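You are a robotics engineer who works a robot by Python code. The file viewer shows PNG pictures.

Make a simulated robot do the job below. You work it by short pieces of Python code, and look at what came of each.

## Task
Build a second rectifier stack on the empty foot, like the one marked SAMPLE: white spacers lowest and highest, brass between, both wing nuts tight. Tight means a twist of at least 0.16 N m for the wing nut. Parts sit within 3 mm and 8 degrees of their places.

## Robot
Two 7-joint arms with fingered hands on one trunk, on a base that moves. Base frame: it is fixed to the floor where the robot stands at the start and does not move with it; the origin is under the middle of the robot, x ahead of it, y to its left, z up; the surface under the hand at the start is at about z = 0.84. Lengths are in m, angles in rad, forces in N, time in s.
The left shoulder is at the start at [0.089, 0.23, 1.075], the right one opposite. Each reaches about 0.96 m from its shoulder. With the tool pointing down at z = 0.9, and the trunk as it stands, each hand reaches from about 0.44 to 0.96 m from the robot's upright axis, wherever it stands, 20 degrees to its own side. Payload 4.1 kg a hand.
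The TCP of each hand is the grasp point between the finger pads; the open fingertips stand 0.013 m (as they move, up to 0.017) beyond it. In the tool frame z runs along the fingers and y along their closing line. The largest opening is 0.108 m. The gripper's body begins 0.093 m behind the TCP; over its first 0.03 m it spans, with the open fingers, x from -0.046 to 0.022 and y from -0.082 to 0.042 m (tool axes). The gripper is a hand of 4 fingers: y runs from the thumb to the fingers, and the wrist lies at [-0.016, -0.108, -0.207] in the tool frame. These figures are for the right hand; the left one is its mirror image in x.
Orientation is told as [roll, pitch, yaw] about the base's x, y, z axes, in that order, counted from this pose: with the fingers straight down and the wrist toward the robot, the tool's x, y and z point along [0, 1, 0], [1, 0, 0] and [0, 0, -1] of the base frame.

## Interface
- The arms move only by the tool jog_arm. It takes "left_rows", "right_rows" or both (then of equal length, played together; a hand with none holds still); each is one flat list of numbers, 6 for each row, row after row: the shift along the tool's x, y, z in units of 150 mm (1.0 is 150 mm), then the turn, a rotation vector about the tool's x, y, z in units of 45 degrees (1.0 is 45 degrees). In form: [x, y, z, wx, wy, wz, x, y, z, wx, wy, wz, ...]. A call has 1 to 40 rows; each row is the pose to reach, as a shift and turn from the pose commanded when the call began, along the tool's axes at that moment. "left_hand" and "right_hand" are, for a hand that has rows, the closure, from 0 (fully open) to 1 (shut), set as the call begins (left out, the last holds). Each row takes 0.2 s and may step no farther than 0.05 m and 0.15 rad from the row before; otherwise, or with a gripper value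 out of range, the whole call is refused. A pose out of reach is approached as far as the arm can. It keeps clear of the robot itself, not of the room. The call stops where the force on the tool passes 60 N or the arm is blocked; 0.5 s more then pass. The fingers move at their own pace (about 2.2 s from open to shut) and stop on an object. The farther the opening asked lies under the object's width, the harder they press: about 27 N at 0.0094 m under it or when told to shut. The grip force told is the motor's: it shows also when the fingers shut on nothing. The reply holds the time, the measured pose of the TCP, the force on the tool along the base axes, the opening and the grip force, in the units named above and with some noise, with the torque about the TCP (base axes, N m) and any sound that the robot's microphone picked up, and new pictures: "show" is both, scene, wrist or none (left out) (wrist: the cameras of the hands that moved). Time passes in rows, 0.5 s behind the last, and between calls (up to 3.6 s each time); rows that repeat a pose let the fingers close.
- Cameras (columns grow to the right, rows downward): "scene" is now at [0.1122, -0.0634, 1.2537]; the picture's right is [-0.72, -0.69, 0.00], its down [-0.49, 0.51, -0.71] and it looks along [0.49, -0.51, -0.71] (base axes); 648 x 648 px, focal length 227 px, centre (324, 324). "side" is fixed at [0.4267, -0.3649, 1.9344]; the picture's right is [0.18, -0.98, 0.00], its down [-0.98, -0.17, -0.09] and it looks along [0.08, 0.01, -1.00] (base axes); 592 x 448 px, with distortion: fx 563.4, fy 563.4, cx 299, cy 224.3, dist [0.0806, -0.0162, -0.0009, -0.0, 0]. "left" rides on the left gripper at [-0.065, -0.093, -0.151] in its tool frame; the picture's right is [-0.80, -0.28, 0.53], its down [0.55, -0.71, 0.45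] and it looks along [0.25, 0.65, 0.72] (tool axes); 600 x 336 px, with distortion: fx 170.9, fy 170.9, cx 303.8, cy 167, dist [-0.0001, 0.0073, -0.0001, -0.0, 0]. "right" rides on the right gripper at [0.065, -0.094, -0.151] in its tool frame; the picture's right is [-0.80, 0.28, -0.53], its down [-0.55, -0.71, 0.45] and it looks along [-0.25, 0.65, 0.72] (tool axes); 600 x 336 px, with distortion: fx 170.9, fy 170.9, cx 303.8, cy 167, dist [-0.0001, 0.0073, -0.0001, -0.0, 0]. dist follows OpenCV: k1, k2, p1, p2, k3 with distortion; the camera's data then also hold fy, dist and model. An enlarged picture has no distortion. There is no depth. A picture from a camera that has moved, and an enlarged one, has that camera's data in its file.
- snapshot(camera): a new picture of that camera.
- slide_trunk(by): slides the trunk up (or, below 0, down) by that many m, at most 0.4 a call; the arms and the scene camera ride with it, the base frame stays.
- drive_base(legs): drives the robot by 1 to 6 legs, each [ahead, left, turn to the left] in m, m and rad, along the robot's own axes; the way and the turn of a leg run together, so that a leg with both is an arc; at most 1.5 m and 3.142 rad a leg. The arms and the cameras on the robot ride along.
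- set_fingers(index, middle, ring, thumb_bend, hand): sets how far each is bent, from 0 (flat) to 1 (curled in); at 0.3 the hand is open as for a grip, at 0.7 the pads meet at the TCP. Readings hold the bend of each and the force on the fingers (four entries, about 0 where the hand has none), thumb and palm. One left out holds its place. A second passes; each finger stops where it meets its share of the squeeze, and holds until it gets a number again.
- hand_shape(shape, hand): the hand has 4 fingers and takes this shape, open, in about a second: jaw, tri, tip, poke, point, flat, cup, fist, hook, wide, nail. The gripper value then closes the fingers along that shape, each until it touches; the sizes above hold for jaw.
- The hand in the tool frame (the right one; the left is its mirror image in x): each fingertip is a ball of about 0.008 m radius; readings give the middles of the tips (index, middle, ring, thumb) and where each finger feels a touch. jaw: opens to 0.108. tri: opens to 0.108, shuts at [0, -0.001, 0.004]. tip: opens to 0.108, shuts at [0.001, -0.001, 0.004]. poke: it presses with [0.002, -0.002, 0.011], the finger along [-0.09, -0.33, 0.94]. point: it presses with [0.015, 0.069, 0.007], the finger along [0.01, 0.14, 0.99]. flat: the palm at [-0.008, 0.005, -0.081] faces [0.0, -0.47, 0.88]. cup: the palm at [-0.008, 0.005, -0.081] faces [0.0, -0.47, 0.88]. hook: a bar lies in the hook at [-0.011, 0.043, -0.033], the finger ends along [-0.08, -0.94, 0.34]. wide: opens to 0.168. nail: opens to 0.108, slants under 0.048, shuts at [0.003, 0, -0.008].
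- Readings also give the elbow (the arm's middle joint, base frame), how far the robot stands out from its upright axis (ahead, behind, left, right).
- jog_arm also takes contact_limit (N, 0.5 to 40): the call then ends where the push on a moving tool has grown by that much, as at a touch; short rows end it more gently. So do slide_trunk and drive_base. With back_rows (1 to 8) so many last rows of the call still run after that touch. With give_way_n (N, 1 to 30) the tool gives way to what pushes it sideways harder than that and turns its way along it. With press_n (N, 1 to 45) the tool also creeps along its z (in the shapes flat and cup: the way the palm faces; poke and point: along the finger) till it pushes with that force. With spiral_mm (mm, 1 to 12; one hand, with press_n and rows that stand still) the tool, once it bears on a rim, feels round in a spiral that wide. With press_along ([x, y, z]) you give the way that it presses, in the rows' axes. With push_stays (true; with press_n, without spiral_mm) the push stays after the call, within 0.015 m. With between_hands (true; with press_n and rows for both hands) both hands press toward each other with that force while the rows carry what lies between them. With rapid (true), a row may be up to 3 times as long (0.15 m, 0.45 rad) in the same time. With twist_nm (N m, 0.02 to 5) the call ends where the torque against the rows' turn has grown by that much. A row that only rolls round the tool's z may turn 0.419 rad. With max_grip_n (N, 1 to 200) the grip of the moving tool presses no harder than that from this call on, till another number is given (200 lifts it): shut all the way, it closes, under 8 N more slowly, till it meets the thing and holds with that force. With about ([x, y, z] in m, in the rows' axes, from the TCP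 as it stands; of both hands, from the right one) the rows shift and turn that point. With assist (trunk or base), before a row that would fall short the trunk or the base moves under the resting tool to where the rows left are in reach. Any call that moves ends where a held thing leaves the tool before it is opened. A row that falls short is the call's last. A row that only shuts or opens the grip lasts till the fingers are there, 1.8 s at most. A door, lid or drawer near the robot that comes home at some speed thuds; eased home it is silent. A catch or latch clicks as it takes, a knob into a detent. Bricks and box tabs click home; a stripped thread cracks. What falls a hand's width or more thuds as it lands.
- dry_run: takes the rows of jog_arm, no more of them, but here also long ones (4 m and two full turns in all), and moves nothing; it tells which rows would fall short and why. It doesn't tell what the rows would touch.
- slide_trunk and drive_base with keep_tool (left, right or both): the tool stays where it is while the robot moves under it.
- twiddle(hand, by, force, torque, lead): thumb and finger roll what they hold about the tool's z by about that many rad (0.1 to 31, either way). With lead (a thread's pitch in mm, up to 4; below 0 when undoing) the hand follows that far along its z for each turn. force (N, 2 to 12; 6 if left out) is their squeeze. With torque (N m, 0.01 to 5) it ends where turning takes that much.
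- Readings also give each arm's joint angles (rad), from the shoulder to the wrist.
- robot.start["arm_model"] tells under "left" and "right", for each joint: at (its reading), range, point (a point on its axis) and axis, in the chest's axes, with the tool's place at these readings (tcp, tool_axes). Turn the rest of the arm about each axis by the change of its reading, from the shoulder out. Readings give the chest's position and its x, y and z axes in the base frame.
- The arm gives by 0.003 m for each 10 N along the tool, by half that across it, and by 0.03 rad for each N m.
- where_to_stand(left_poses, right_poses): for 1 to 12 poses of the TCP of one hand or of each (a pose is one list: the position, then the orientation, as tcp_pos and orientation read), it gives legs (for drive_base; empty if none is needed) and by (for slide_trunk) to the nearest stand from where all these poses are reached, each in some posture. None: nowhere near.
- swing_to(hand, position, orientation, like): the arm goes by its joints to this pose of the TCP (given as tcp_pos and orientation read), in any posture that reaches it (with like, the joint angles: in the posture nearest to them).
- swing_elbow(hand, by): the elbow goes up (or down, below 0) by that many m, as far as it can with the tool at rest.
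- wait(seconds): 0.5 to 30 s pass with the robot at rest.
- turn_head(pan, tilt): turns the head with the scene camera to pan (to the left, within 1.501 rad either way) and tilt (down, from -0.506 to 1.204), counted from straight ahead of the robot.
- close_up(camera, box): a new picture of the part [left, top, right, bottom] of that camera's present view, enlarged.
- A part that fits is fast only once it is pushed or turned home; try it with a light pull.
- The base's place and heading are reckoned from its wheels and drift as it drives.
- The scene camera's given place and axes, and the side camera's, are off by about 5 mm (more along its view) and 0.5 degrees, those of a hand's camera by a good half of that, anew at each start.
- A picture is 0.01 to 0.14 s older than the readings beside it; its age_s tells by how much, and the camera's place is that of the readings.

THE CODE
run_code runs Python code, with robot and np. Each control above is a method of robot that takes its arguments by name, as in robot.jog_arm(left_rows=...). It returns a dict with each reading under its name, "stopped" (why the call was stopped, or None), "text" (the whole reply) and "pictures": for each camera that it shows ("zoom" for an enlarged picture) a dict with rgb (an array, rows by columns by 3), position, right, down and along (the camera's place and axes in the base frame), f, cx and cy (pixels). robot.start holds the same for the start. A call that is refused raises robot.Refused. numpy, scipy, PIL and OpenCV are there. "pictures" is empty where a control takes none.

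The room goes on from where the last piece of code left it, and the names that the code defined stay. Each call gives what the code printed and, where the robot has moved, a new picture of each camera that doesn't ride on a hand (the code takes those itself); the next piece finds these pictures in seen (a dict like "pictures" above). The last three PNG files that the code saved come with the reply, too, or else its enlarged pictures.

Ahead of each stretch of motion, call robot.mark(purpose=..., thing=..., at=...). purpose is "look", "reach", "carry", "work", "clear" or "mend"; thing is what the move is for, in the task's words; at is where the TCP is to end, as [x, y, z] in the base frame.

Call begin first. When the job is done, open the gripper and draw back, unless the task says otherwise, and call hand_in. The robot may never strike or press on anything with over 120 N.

Request:
begin()

```text
The code runs in /workdir/runs/start0.
time: 0.0
left_tcp_pos: [0.6752, -0.037, 1.1597]
left_orientation: [-0.001, 0.0, 0.0]
left_force: [0.4, 0.8, 0.3]
left_torque: [-0.01, 0.0, -0.03]
left_width: 0.1077
left_finger_force: 0.0
left_shape: jaw
left_bend: [0.3, 0.3, 0.3, 0.3]
left_finger forces: [0.0, 0.0, 0.0, 0.0, 0.1, 0.0]
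left_fingertips: [[-0.0091, 0.0605, 0.0048], [0.0093, 0.0614, 0.0042], [0.0273, 0.0617, 0.0001], [0.007, -0.0611, 0.002]]
left_joint angles: [2.107, 0.634, -1.384, 1.091, -1.573, 1.477, -2.218]
left_elbow: [0.4075, 0.2645, 1.2896]
right_tcp_pos: [0.4445, -0.4838, 1.1126]
right_orientation: [0.003, 0.002, 0.0]
right_force: [0.1, 0.1, -0.1]
right_torque: [0.01, 0.01, 0.02]
right_width: 0.1076
right_finger_force: 0.0
right_shape: jaw
right_bend: [0.3, 0.3, 0.3, 0.3]
right_finger forces: [0.0, 0.1, 0.0, 0.0, 0.0, 0.0]
right_fingertips: [[0.0094, 0.0612, 0.0043], [-0.0104, 0.0617, 0.0038], [-0.0285, 0.0627, 0.0002], [-0.0066, -0.0607, 0.0018]]
right_joint angles: [0.093, 1.646, 0.724, 2.145, 1.7, -1.682, 0.646]
right_elbow: [0.1034, -0.621, 1.0937]
trunk travel left (down, up): [-0.55, 0.39]
robot x, y, heading: [0.0003, -0.0012, 0.001]
stands out: [0.756, 0.289, 0.335, 0.693]
chest position: [0.0022, -0.0023, 1.043]
chest axes: [[1.0, 0.0, -0.0034], [0.0, 1.0, 0.0021], [0.0034, -0.0021, 1.0]]
head pan, tilt: [-0.808, 0.782]
at 0 s; pictures: scene, side
```

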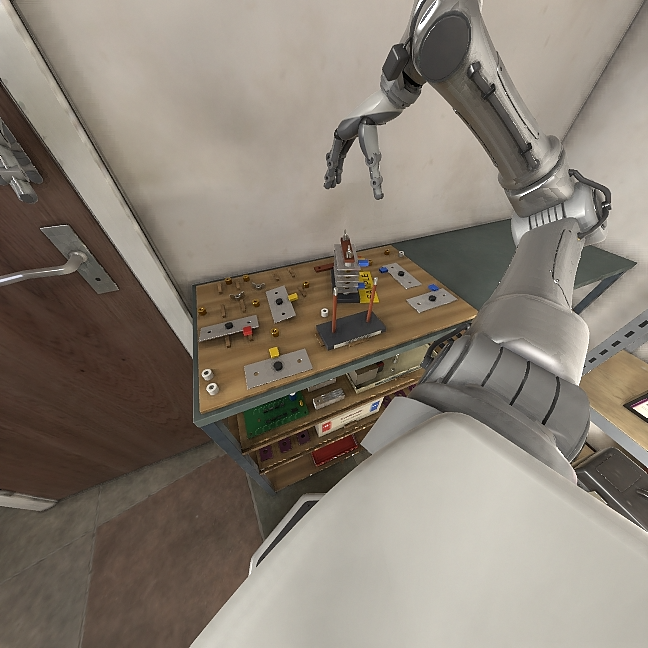

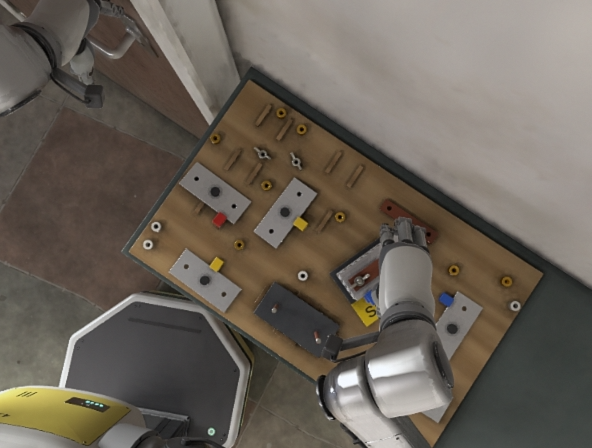

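```python
import json
from PIL import Image
print(robot.start.keys())
print(json.dumps(robot.start['arm_model'],default=lambda o: np.asarray(o).tolist()))
for k,v in robot.start['pictures'].items(): print(k,{a:b for a,b in v.items() if a!='rgb'})
r=robot.close_up(camera='scene',box=[300,215,410,325]); Image.fromarray(r['pictures']['zoom']['rgb']).save('a.png')
print({a:b for a,b in r['pictures']['zoom'].items() if a!='rgb'}, r['pictures']['zoom']['rgb'].shape)
r=robot.close_up(camera='scene',box=[180,210,490,430]); Image.fromarray(r['pictures']['zoom']['rgb']).save('b.png')
r=robot.close_up(camera='side',box=[110,60,560,448]); Image.fromarray(r['pictures']['zoom']['rgb']).save('c.png')
```

```text
dict_keys(['stopped', 'text', 'time', 'left_tcp_pos', 'left_orientation', 'left_force', 'left_torque', 'left_width', 'left_finger_force', 'left_shape', 'left_bend', 'left_finger forces', 'left_fingertips', 'left_joint angles', 'left_elbow', 'right_tcp_pos', 'right_orientation', 'right_force', 'right_torque', 'right_width', 'right_finger_force', 'right_shape', 'right_bend', 'right_finger forces', 'right_fingertips', 'right_joint angles', 'right_elbow', 'trunk travel left (down, up)', 'robot x, y, heading', 'stands out', 'chest position', 'chest axes', 'head pan, tilt', 'pictures', 'arm_model'])
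{"left": {"at": [2.10731, 0.63338, -1.38387, 1.09083, -1.57341, 1.47672, -2.21849], "range": [[-1.15192, 2.96706], [-0.40143, 2.56563], [-2.56563, 2.56563], [0.03491, 2.51327], [-2.86234, 2.86234], [-2.00713, 2.00713], [-3.00197, 3.00197]], "point": [[0.0665, 0.1678, 0.0002], [0.085, 0.2317, 0.0315], [0.1781, 0.2514, 0.0959], [0.401, 0.2663, 0.2473], [0.4775, 0.2016, 0.2933], [0.5563, -0.0158, 0.3275], [0.5897, -0.0159, 0.2838]], "axis": [[0.001, -0.9559, -0.2936], [-0.5139, -0.2523, 0.8199], [-0.8103, -0.1711, -0.5605], [0.5573, 0.071, -0.8273], [-0.5349, 0.7927, -0.2923], [0.6336, 0.6053, 0.4819], [-0.6067, 0.0022, 0.7949]], "slides": [false, false, false, false, false, false, false], "tcp": [0.6658, -0.0326, 0.1213], "tool_axes": [[-0.0006, 1.0, -0.0032], [1.0, 0.0006, 0.0062], [0.0062, -0.0032, -1.0]]}, "right": {"at": [0.09198, 1.64567, 0.72449, 2.14466, 1.69978, -1.68232, 0.64664], "range": [[-1.15192, 2.96706], [-0.40143, 2.56563], [-2.56563, 2.56563], [0.03491, 2.51327], [-2.86234, 2.86234], [-2.00713, 2.00713], [-3.00197, 3.00197]], "point": [[0.0665, -0.1635, 0.0009], [0.0685, -0.2371, 0.0011], [0.0708, -0.3516, 0.01], [0.0978, -0.6165, 0.0538], [0.1695, -0.5783, 0.1283], [0.3272, -0.4954, 0.2797], [0.3605, -0.4956, 0.2359]], "axis": [[-0.001, -0.9547, 0.2975], [-0.9955, -0.0273, -0.0911], [0.0203, -0.9968, 0.0778], [-0.7294, 0.0385, 0.683], [0.5633, 0.6005, 0.5676], [0.4789, -0.797, 0.3679], [0.6065, -0.0026, -0.7951]], "slides": [false, false, false, false, false, false, false], "tcp": [0.4366, -0.4799, 0.0733], "tool_axes": [[0.0001, 1.0, -0.0032], [1.0, -0.0001, 0.0059], [0.0059, -0.0032, -1.0]]}}
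scene {'position': array([ 0.1122, -0.0634,  1.2537]), 'right': array([-0.7235, -0.6904,  0.001 ]), 'down': array([-0.4887,  0.511 , -0.7071]), 'along': array([ 0.4876, -0.5121, -0.7071]), 'f': 227.0, 'cx': 324.0, 'cy': 324.0, 'age_s': 0.111}
right {'position': array([ 0.3514, -0.4203,  1.2605]), 'right': array([ 0.2833, -0.7983,  0.5314]), 'down': array([-0.7065, -0.5484, -0.4474]), 'along': array([ 0.6486, -0.2487, -0.7193]), 'f': 170.9, 'cx': 303.8, 'cy': 167.0, 'fy': 170.9, 'dist': array([-0.0001,  0.0073, -0.0001, -0.    ,  0.    ]), 'model': 'radial', 'age_s': 0.105}
left {'position': array([ 0.5791, -0.1035,  1.3106]), 'right': array([-0.2828, -0.7979, -0.5323]), 'down': array([-0.7061,  0.5488, -0.4475]), 'along': array([ 0.6491,  0.2493, -0.7186]), 'f': 170.9, 'cx': 303.8, 'cy': 167.0, 'fy': 170.9, 'dist': array([-0.0001,  0.0073, -0.0001, -0.    ,  0.    ]), 'model': 'radial', 'age_s': 0.098}
side {'position': array([ 0.4267, -0.3649,  1.9344]), 'right': array([ 0.1752, -0.9845,  0.    ]), 'down': array([-0.9809, -0.1746, -0.0856]), 'along': array([ 0.0843,  0.015 , -0.9963]), 'f': 563.4, 'cx': 299.0, 'cy': 224.3, 'fy': 563.4, 'dist': array([ 0.0806, -0.0162, -0.0009, -0.    ,  0.    ]), 'model': 'radial', 'age_s': 0.099}
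{'position': array([ 0.1122, -0.0634,  1.2537]), 'right': array([-0.7235, -0.6904,  0.001 ]), 'down': array([-0.4887,  0.511 , -0.7071]), 'along': array([ 0.4876, -0.5121, -0.7071]), 'f': 1337.5, 'cx': 141.4, 'cy': 642.1, 'age_s': 0.111} (648, 648, 3)
at 0 s; pictures: a.png, b.png, c.png
```

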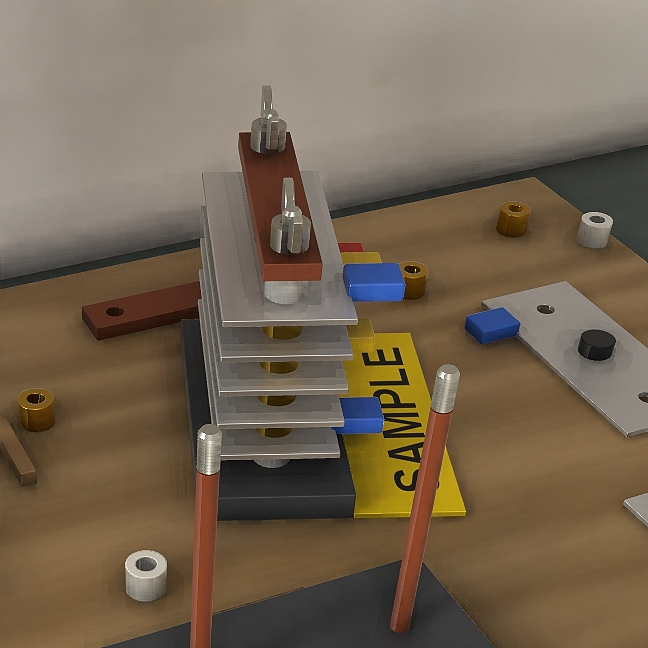

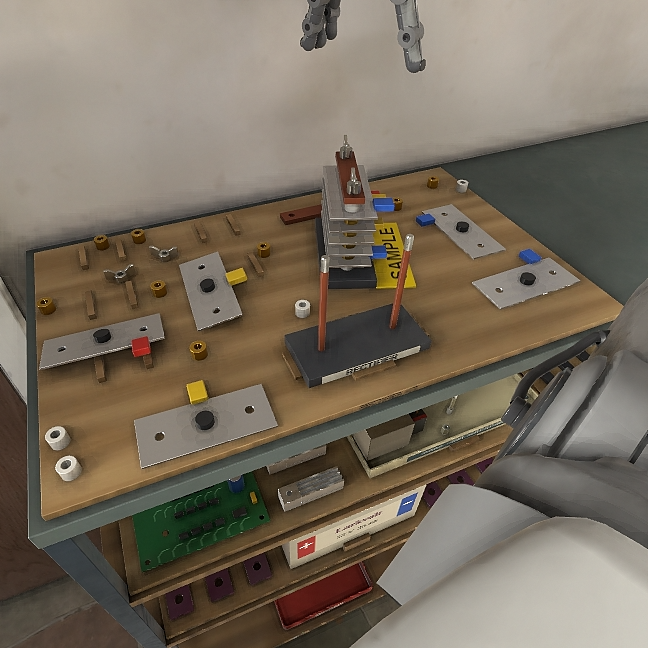

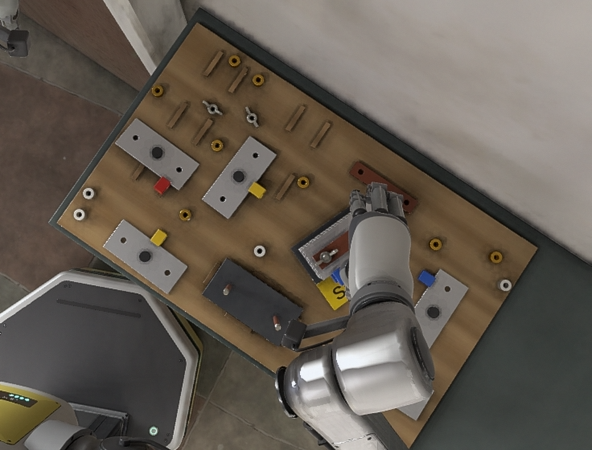

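```python
def zoom(cam,box,name=None):
    r=robot.close_up(camera=cam,box=[float(b) for b in box]); p=r['pictures']['zoom']
    if name: Image.fromarray(p['rgb']).save(name)
    return p
r=robot.snapshot(camera='right'); Image.fromarray(r['pictures']['right']['rgb']).resize((1200,672)).save('a.png')
p=zoom('scene',[330,245,390,305],'b.png')
p=zoom('side',[310,220,430,340],'c.png')
```

```text
at 0 s; pictures: a.png, b.png, c.png
```

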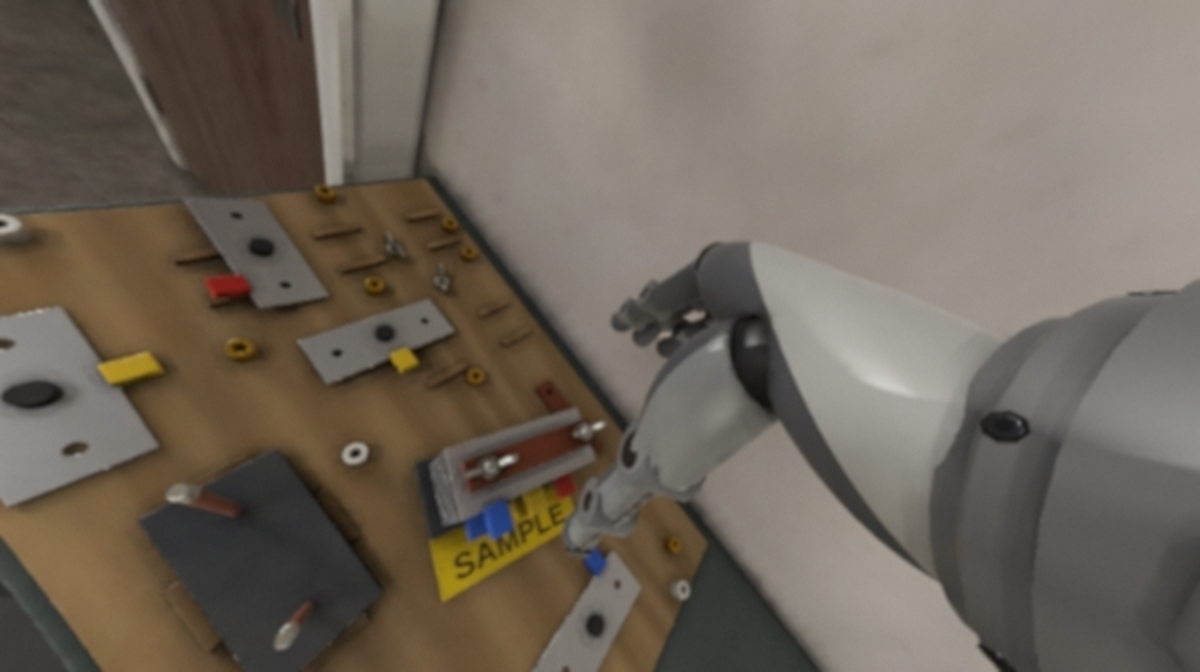

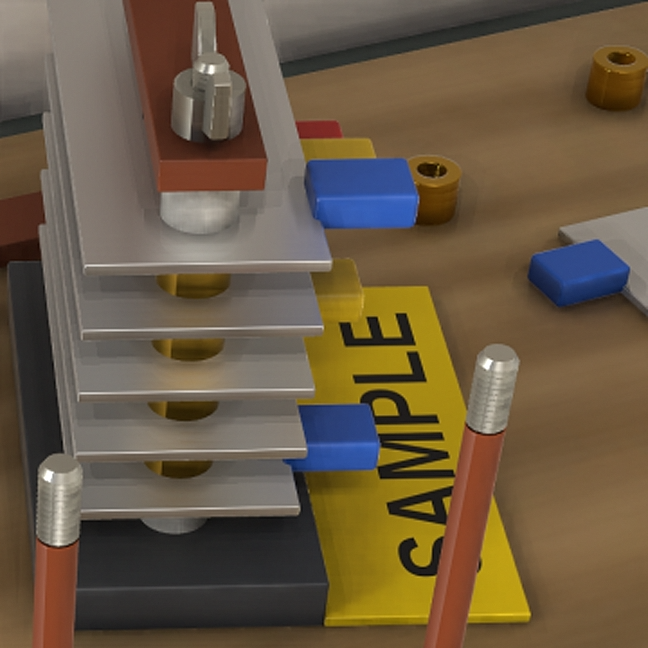

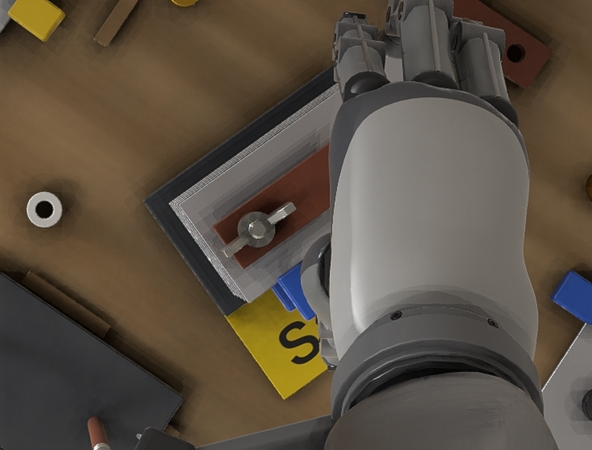

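```python
p=zoom('side',[170,90,320,240],'a.png')
p=zoom('side',[130,200,280,350],'b.png')
p=zoom('side',[240,240,360,360],'c.png')
```

```text
at 0 s; pictures: a.png, b.png, c.png
```

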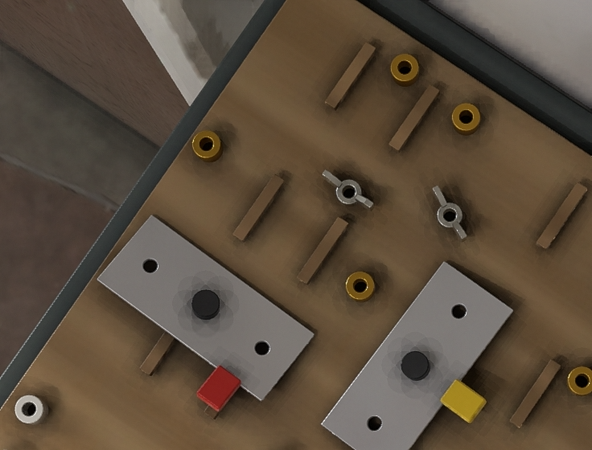

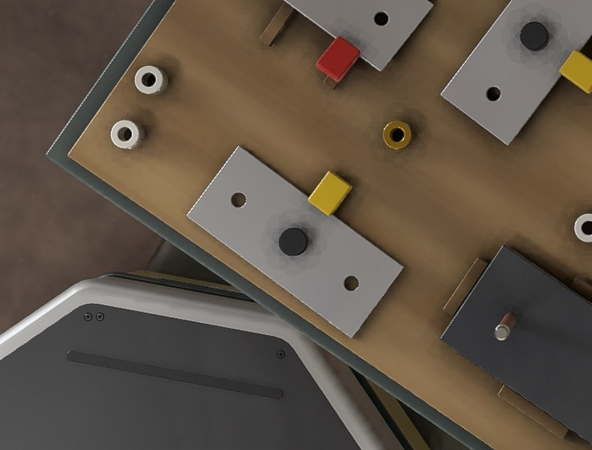

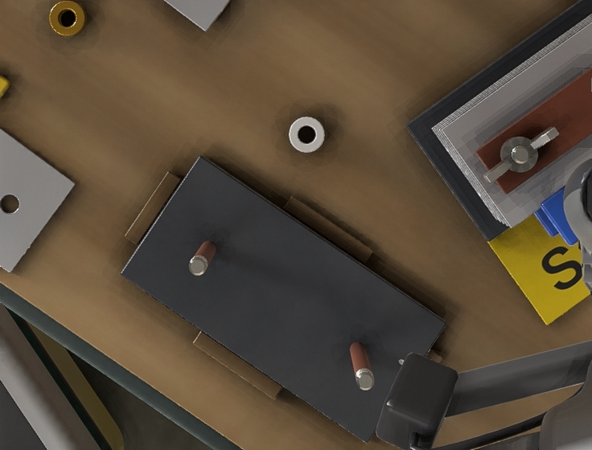

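```python
p=zoom('scene',[190,260,300,370],'a.png')
p=zoom('scene',[300,270,400,370],'b.png')
p=zoom('scene',[370,235,470,335],'c.png')
```

```text
at 0 s; pictures: a.png, b.png, c.png
```

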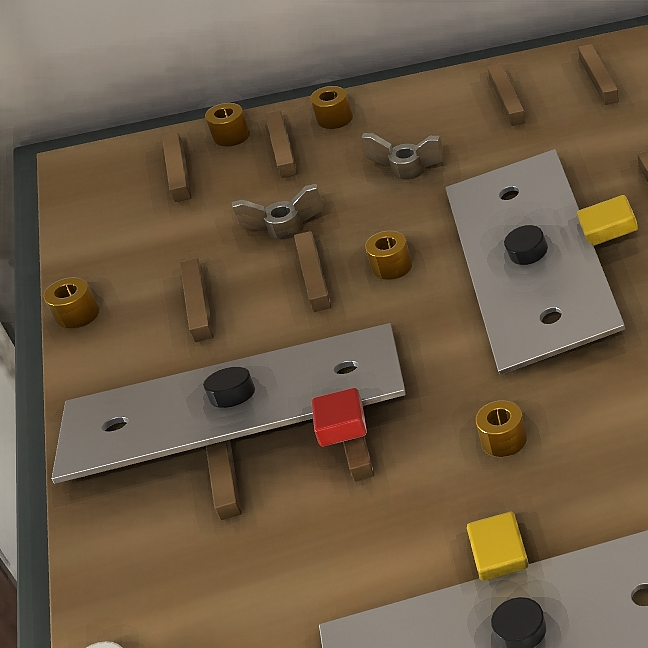

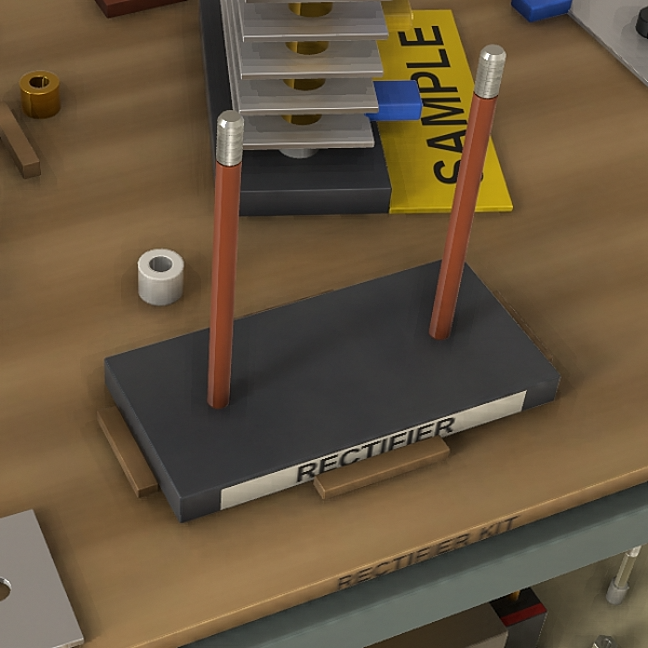

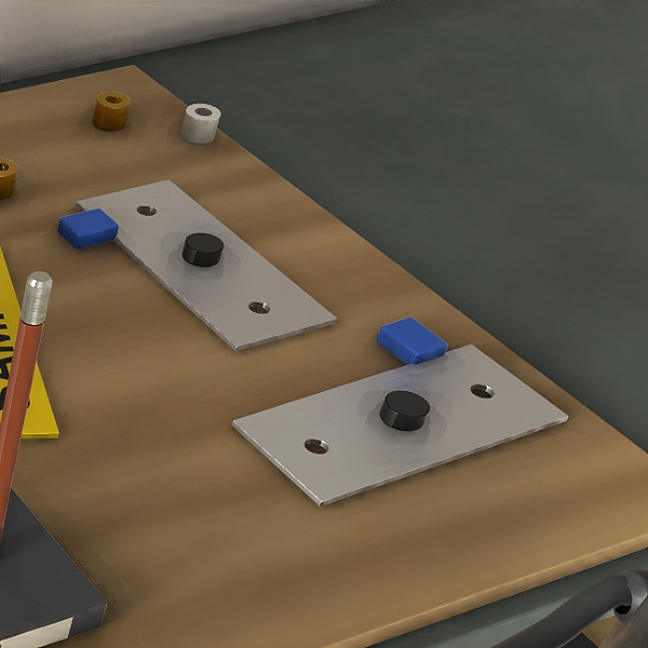

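```python
import cv2, os, pickle
from scipy.spatial.transform import Rotation as Rot
from scipy.optimize import least_squares
np.set_printoptions(precision=4,suppress=True,linewidth=160)
def camR(p):
    R=np.array([p['right'],p['down'],p['along']],float).T
    u,s,vt=np.linalg.svd(R); return u@vt
def ray(p,uv):
    uv=np.array(uv,float)
    if 'dist' in p and p['dist'] is not None:
        K=np.array([[p['f'],0,p['cx']],[0,p.get('fy',p['f']),p['cy']],[0,0,1]])
        n=cv2.undistortPoints(uv.reshape(1,1,2),K,np.array(p['dist'],float)).ravel()
    else: n=np.array([(uv[0]-p['cx'])/p['f'],(uv[1]-p['cy'])/p['f']])
    d=camR(p)@np.array([n[0],n[1],1]); return np.array(p['position'],float),d/np.linalg.norm(d)
def onz(p,uv,z):
    o,d=ray(p,uv); return o+d*(z-o[2])/d[2]
def proj(p,X):
    X=np.atleast_2d(np.array(X,float)); c=(X-p['position'])@camR(p); n=c[:,:2]/c[:,2:]
    if 'dist' in p and p['dist'] is not None:
        k1,k2,p1,p2,k3=p['dist']; r2=(n**2).sum(1); x,y=n.T; s=1+k1*r2+k2*r2**2+k3*r2**3
        n=np.stack([x*s+2*p1*x*y+p2*(r2+2*x*x),y*s+p1*(r2+2*y*y)+2*p2*x*y],1)
    o=n*p['f']+[p['cx'],p['cy']]
    return o[0] if len(o)==1 else o
def tri(obs):
    A=np.zeros((3,3));b=np.zeros(3)
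    for p,uv in obs:
        o,d=ray(p,uv);M=np.eye(3)-np.outer(d,d);A+=M;b+=M@o
    X=np.linalg.solve(A,b)
    return X,[float(np.linalg.norm(np.cross(X-ray(p,uv)[0],ray(p,uv)[1]))) for p,uv in obs]
S0=robot.start['pictures']['side']
for n,uv in dict(c1=(130,252),c2=(248,80),c3=(543,273),c4=(432,447),w1=(156,227),w2=(148,244),w3=(303,275),w4=(515,306),b1=(281,113),b2=(302,129),b3=(215,138),b4=(266,185),b5=(340,217),b6=(239,244),b7=(454,270),b8=(506,282),n1=(262,153),n2=(296,161),pr=(215,191),py1=(285,212),py2=(205,280),pb1=(452,328),bar=(410,222)).items():
    X=onz(S0,uv,0.85); print(n,X,round(np.hypot(*X[:2]),3))
zs=zoom('side',[240,240,360,360]); zc=zoom('scene',[300,270,400,370])
print({a:b for a,b in zs.items() if a!='rgb'})
for n,a,b in [('tipL',(198,265),(230,115)),('tipR',(365,380),(492,50)),('w3',(306,134),(161,262)),('footNL',(122,272),(181,497)),('footFL',(202,156),(105,358)),('footFR',(446,322),(465,258))]:
    print(n,tri([(zs,a),(zc,b)]))
```

```text
c1 [ 0.4095 -0.0401  0.85  ] 0.411
c2 [ 0.7807 -0.2002  0.85  ] 0.806
c3 [ 0.5081 -0.8189  0.85  ] 0.964
c4 [ 0.156  -0.6618  0.85  ] 0.68
w1 [ 0.4651 -0.079   0.85  ] 0.472
w2 [ 0.4304 -0.0705  0.85  ] 0.436
w3 [ 0.4238 -0.3732  0.85  ] 0.565
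w4 [ 0.4375 -0.7765  0.85  ] 0.891
b1 [ 0.7276 -0.2756  0.85  ] 0.778
b2 [ 0.7036 -0.3216  0.85  ] 0.774
b3 [ 0.656  -0.1577  0.85  ] 0.675
b4 [ 0.5826 -0.2721  0.85  ] 0.643
b5 [ 0.5463 -0.4241  0.85  ] 0.692
b6 [ 0.4607 -0.2416  0.85  ] 0.52
b7 [ 0.484  -0.6549  0.85  ] 0.814
b8 [ 0.479  -0.7539  0.85  ] 0.893
n1 [ 0.6431 -0.2531  0.85  ] 0.691
n2 [ 0.6393 -0.3211  0.85  ] 0.715
pr [ 0.5537 -0.177   0.85  ] 0.581
py1 [ 0.5372 -0.3177  0.85  ] 0.624
py2 [ 0.3818 -0.1905  0.85  ] 0.427
pb1 [ 0.3756 -0.6672  0.85  ] 0.766
bar [ 0.5603 -0.5583  0.85  ] 0.791
{'position': array([ 0.4267, -0.3649,  1.9344]), 'right': array([ 0.1752, -0.9845,  0.    ]), 'down': array([-0.9809, -0.1746, -0.0856]), 'along': array([ 0.0843,  0.015 , -0.9963]), 'f': 2124.2, 'cx': 292.1, 'cy': -59.3, 'age_s': 0.099}
tipL (array([ 0.3531, -0.3393,  0.9885]), [0.006642004733664018, 0.006642004733664014])
tipR (array([ 0.3154, -0.4203,  0.9903]), [0.007747864794271788, 0.007747864794271841])
w3 (array([ 0.4177, -0.3774,  0.865 ]), [0.006819653558291683, 0.006819653558291637])
footNL (array([ 0.3335, -0.2987,  0.8589]), [0.006911044245759007, 0.006911044245758866])
footFL (array([ 0.3983, -0.3275,  0.8606]), [0.006098850808395421, 0.006098850808395577])
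footFR (array([ 0.335 , -0.463 ,  0.8634]), [0.009495610318166984, 0.009495610318167098])
at 0 s; pictures: 014_zoom.png, 015_zoom.png
```

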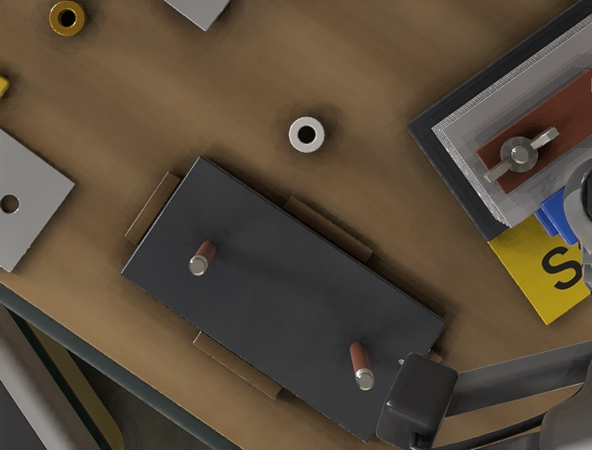

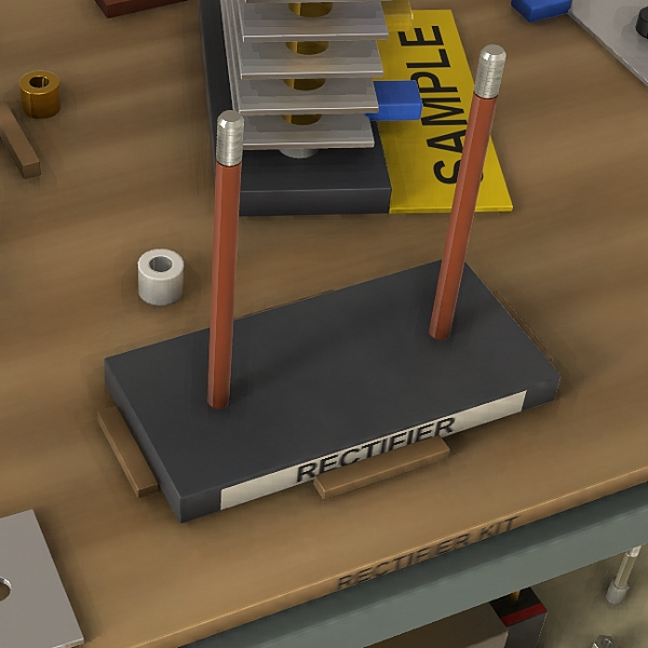

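```python
p=zoom('right',[195,180,335,320],'a.png')
r=robot.snapshot(camera='left'); Image.fromarray(r['pictures']['left']['rgb']).resize((1200,672)).save('b.png')
p=zoom('scene',[322,250,362,310],'c.png')
```

```text
at 0 s; pictures: a.png, b.png, c.png
```

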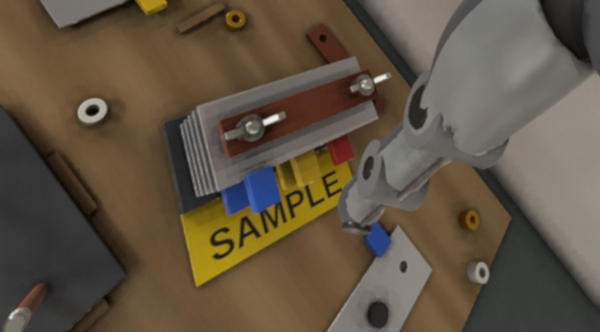

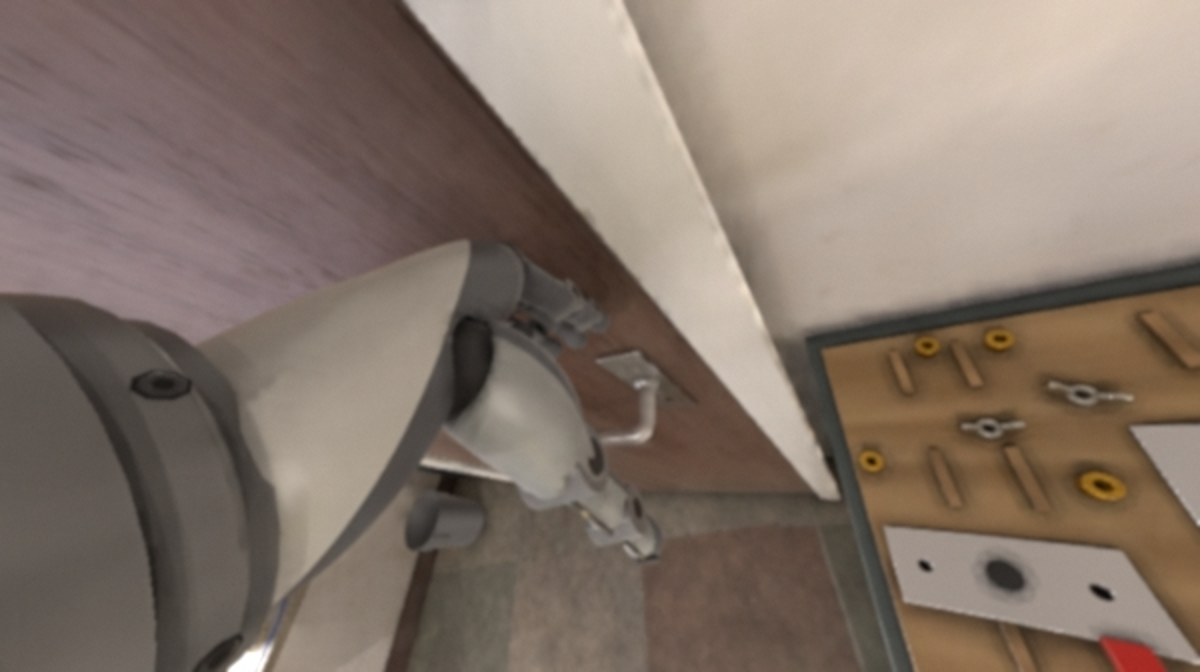

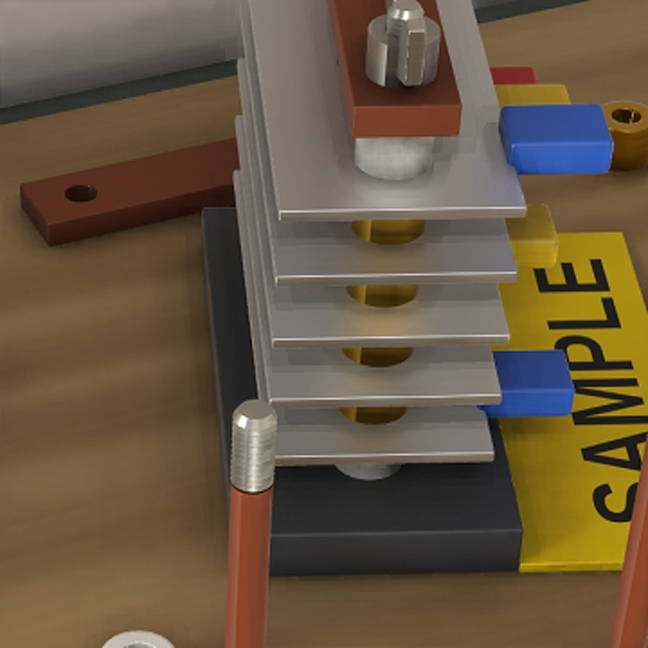

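```python
import time
def zoomat(cam,base,X,half_m,name=None):
    uv=proj(base,X); d=(np.array(X)-base['position'])@np.array(base['along']); h=half_m/d*base['f']
    H,W=base['rgb'].shape[:2]
    b=[max(0,uv[0]-h*W/H),max(0,uv[1]-h),min(W,uv[0]+h*W/H),min(H,uv[1]+h)]
    return zoom(cam,b,name)
def sheet(ims,name,cols=3,scale=1):
    ims=[i['rgb'] if isinstance(i,dict) else i for i in ims]
    h=max(i.shape[0] for i in ims);w=max(i.shape[1] for i in ims);rows=-(-len(ims)//cols)
    o=np.zeros((rows*h,cols*w,3),np.uint8)
    for k,i in enumerate(ims): o[k//cols*h:k//cols*h+i.shape[0],k%cols*w:k%cols*w+i.shape[1]]=i
    im=Image.fromarray(o)
    if scale!=1: im=im.resize((int(im.width*scale),int(im.height*scale)),Image.LANCZOS)
    im.save(name)
a=zoom('scene',[318,282,348,322]); b=zoom('scene',[225,283,255,313]); c=zoom('scene',[198,365,228,395]); d=zoom('scene',[332,228,362,258])
sheet([a,b,c,d],'a.png',2)
for p in (a,b,c,d): print(p['f'],p['cx'],p['cy'],p['rgb'].shape)
```

```text
3632.7 180.0 676.0 (648, 648, 3)
3632.7 1668.0 740.0 (648, 648, 3)
3632.7 2100.0 -572.0 (648, 648, 3)
3632.7 -44.0 1620.0 (648, 648, 3)
at 0 s; pictures: a.png
```

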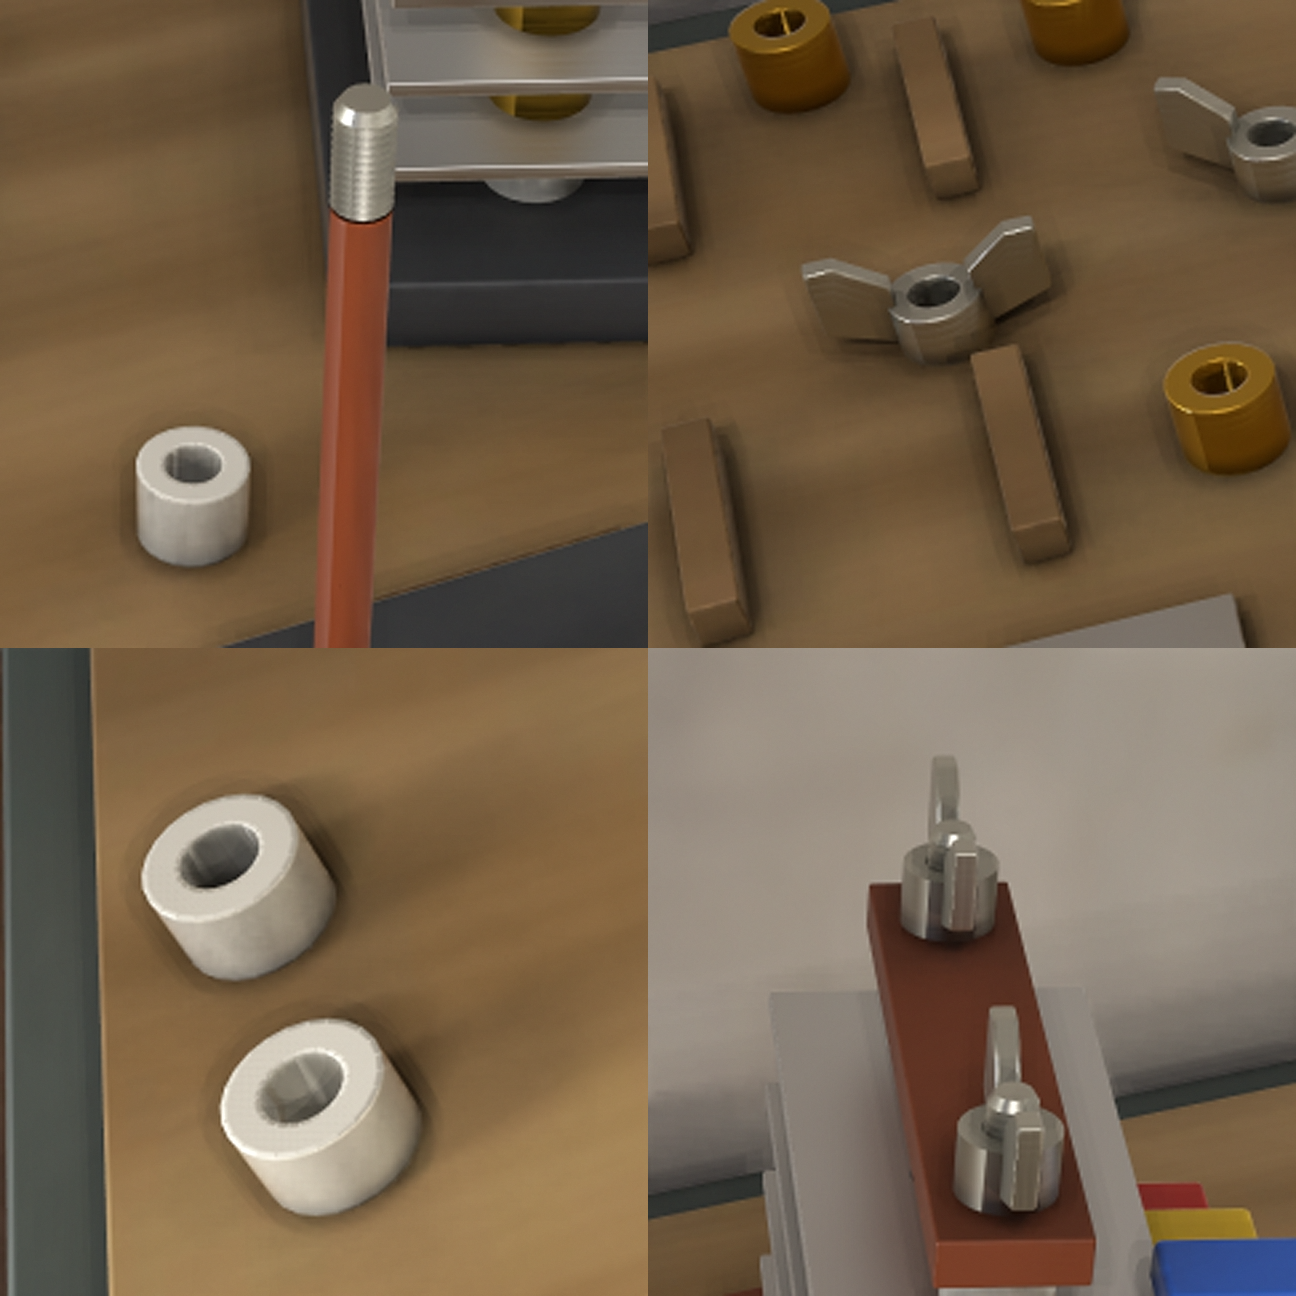

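```python
from scipy.ndimage import gaussian_filter, map_coordinates
from scipy.optimize import minimize
def grads(p,sig=1.5):
    key='_g%.1f'%sig
    if key not in p:
        im=np.sqrt(p['rgb'].astype(np.float32)/255)
        p[key]=(np.stack([gaussian_filter(im[...,c],sig,order=(0,1)) for c in range(3)],-1),np.stack([gaussian_filter(im[...,c],sig,order=(1,0)) for c in range(3)],-1))
    return p[key]
def circ(c,r,n=48,a0=0,a1=2*np.pi,R=np.eye(3)):
    a=np.linspace(a0,a1,n,endpoint=False)+(a1-a0)/n/2
    return np.array(c)+r*np.stack([np.cos(a),np.sin(a),0*a],1)@R.T, np.stack([-np.sin(a),np.cos(a),0*a],1)@R.T
def seg(a,b,n=12):
    a=np.array(a,float);b=np.array(b,float);t=(np.arange(n)+.5)/n
    return a+t[:,None]*(b-a),np.tile((b-a)/np.linalg.norm(b-a),(n,1))
def cat(cs): return np.vstack([c[0] for c in cs]),np.vstack([c[1] for c in cs])
def cyl(p,top,r,h,ri=None,R=np.eye(3),bottom=True,full=True):
    top=np.array(top,float); v=R.T@(p['position']-top); a=np.arctan2(v[1],v[0]); ax=R[:,2]
    cs=[circ(top,r,48,R=R)] if full else []
    if ri: cs.append(circ(top,ri,32,R=R))
    if np.hypot(v[0],v[1])>0.25*abs(v[2]):
        if bottom: cs.append(circ(top-ax*h,r,20,a-1.5,a+1.5,R=R))
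        for s in (1,-1):
            e=R@np.array([np.cos(a+s*np.pi/2),np.sin(a+s*np.pi/2),0])*r
            cs.append(seg(top+e,top+e-ax*h,8))
    return cat(cs)
def score(p,PT,sig=1.5,sat=0.02,w=None):
    P,T=PT; uv=proj(p,P); t=proj(p,P+1e-4*T)-uv; t/=np.linalg.norm(t,axis=1)[:,None]+1e-12
    gx,gy=grads(p,sig); s=0
    for c in range(3):
        a=map_coordinates(gx[...,c],[uv[:,1]-PO,uv[:,0]-PO],order=1,cval=0);b=map_coordinates(gy[...,c],[uv[:,1]-PO,uv[:,0]-PO],order=1,cval=0)
        s=s+(a*t[:,1]-b*t[:,0])**2
    s=np.log1p(np.sqrt(s)*sig/sat)
    return s.mean() if w is None else (s*w).sum()/w.sum()
PO=0.5  # pixel-centre offset
def overlay(p,PTs,col=(255,0,255)):
    im=np.ascontiguousarray(p['rgb'] if isinstance(p,dict) else p).copy()
    for PT in PTs:
        P=PT[0] if isinstance(PT,tuple) else PT
        for u in np.atleast_2d(proj(p,P)):
            if np.all(np.abs(u)<5000): cv2.circle(im,(int((u[0]-PO)*16),int((u[1]-PO)*16)),16,col,-1,cv2.LINE_AA,4)
    return im
def fitxy(p,model,X0,rng=0.012,step=0.001,sig=1.5):
    X0=np.array(X0,float); pxmm=p['f']/((X0-p['position'])@p['along'])*1e-3
    s1=round(max(sig,pxmm*step*1e3*0.5),1)
    g=np.arange(-rng,rng+1e-9,step); best=max(((score(p,model(X0+[a,b,0]),s1),a,b) for a in g for b in g))
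    r=minimize(lambda d:-score(p,model(X0+[d[0]*1e-3,d[1]*1e-3,0]),sig),[best[1]*1e3,best[2]*1e3],method='Nelder-Mead',options=dict(xatol=.01,fatol=1e-5,initial_simplex=np.array([best[1]*1e3,best[2]*1e3])+np.array([[0,0],[.4,0],[0,.4]])))
    return X0+[r.x[0]*1e-3,r.x[1]*1e-3,0],-r.fun
P0=robot.start['pictures']
px_side=dict(w1=(156,227),w2=(148,244),w3=(303,275),w4=(515,306),b1=(281,113),b2=(302,129),b3=(215,138),b4=(266,185),b5=(340,217),b6=(239,244),b7=(454,270),b8=(506,282))
px_scene=dict(w1=(207,372),w2=(212,387),w3=(325,311),w4=(402,252),b1=(228,279),b2=(246,276),b3=(201,308),b4=(255,301),b5=(307,283),b6=(275,331),b7=(371,261),b8=(387,251))
px_right=dict(w3=(177,226),w4=(340,295),b1=(224,111),b2=(233,126),b3=(162,96),b4=(187,142),b5=(238,188),b6=(120,174),b8=(336,272))
px_left=dict(b1=(463,173),b2=(500,169),b3=(436,230),b4=(551,243))
OBS=[]
for cam,px in (('side',px_side),('scene',px_scene),('right',px_right),('left',px_left)):
    ims=[]
    for n,uv in px.items():
        X0=onz(P0[cam],uv,0.858); p=zoomat(cam,P0[cam],X0,0.04)
        m=lambda X:cyl(p,X,0.009,0.014,0.0046)
        X,s=fitxy(p,m,X0,0.009)
        OBS.append((cam,n,proj(P0[cam],X),X))
        u=proj(p,X).astype(int); im=np.pad(overlay(p,[m(X)]),((150,150),(150,150),(0,0)))
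        ims.append(im[u[1]+20:u[1]+280,u[0]+20:u[0]+280]); print(cam,n,X,round(s,2))
    if cam=='side': A=ims
    elif cam=='scene': B=ims
    elif cam=='right': C=ims
    else: C+=ims
sheet(A,'a.png',4);sheet(B,'b.png',4);sheet(C,'c.png',5)
```

```text
side w1 [ 0.4659 -0.0809  0.858 ] 2.22
side w2 [ 0.4291 -0.0728  0.858 ] 2.07
side w3 [ 0.4223 -0.3732  0.858 ] 2.77
side w4 [ 0.4377 -0.7743  0.858 ] 2.12
side b1 [ 0.7261 -0.2764  0.858 ] 1.89
side b2 [ 0.701  -0.3212  0.858 ] 1.95
side b3 [ 0.654  -0.1598  0.858 ] 1.85
side b4 [ 0.5808 -0.2737  0.858 ] 2.06
side b5 [ 0.5455 -0.4239  0.858 ] 2.18
side b6 [ 0.459  -0.2431  0.858 ] 1.92
side b7 [ 0.4832 -0.6531  0.858 ] 1.92
side b8 [ 0.4797 -0.753   0.858 ] 1.75
scene w1 [ 0.4609 -0.0841  0.858 ] 1.59
scene w2 [ 0.4227 -0.0756  0.858 ] 1.52
scene w3 [ 0.4173 -0.3866  0.858 ] 1.65
scene w4 [ 0.4358 -0.8074  0.858 ] 1.63
scene b1 [ 0.7317 -0.2867  0.858 ] 1.53
scene b2 [ 0.7061 -0.3332  0.858 ] 1.5
scene b3 [ 0.6558 -0.1657  0.858 ] 1.44
scene b4 [ 0.5809 -0.2837  0.858 ] 1.47
scene b5 [ 0.5454 -0.4397  0.858 ] 1.5
scene b6 [ 0.4542 -0.2517  0.858 ] 1.47
scene b7 [ 0.4822 -0.6795  0.858 ] 1.25
scene b8 [ 0.4794 -0.7844  0.858 ] 1.41
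right w3 [ 0.4133 -0.3731  0.858 ] 2.34
right w4 [ 0.4306 -0.7794  0.858 ] 1.83
right b1 [ 0.7191 -0.2743  0.858 ] 1.52
right b2 [ 0.6942 -0.3196  0.858 ] 1.58
right b3 [ 0.6464 -0.1564  0.858 ] 1.59
right b4 [ 0.5731 -0.2718  0.858 ] 1.63
right b5 [ 0.5381 -0.4241  0.858 ] 1.79
right b6 [ 0.4499 -0.241   0.858 ] 1.51
right b8 [ 0.4731 -0.7573  0.858 ] 1.45
left b1 [ 0.7129 -0.2786  0.858 ] 1.7
left b2 [ 0.6879 -0.3244  0.858 ] 1.7
left b3 [ 0.6389 -0.16    0.858 ] 1.94
left b4 [ 0.5652 -0.2768  0.858 ] 1.68
at 0 s; pictures: a.png, b.png, c.png
```

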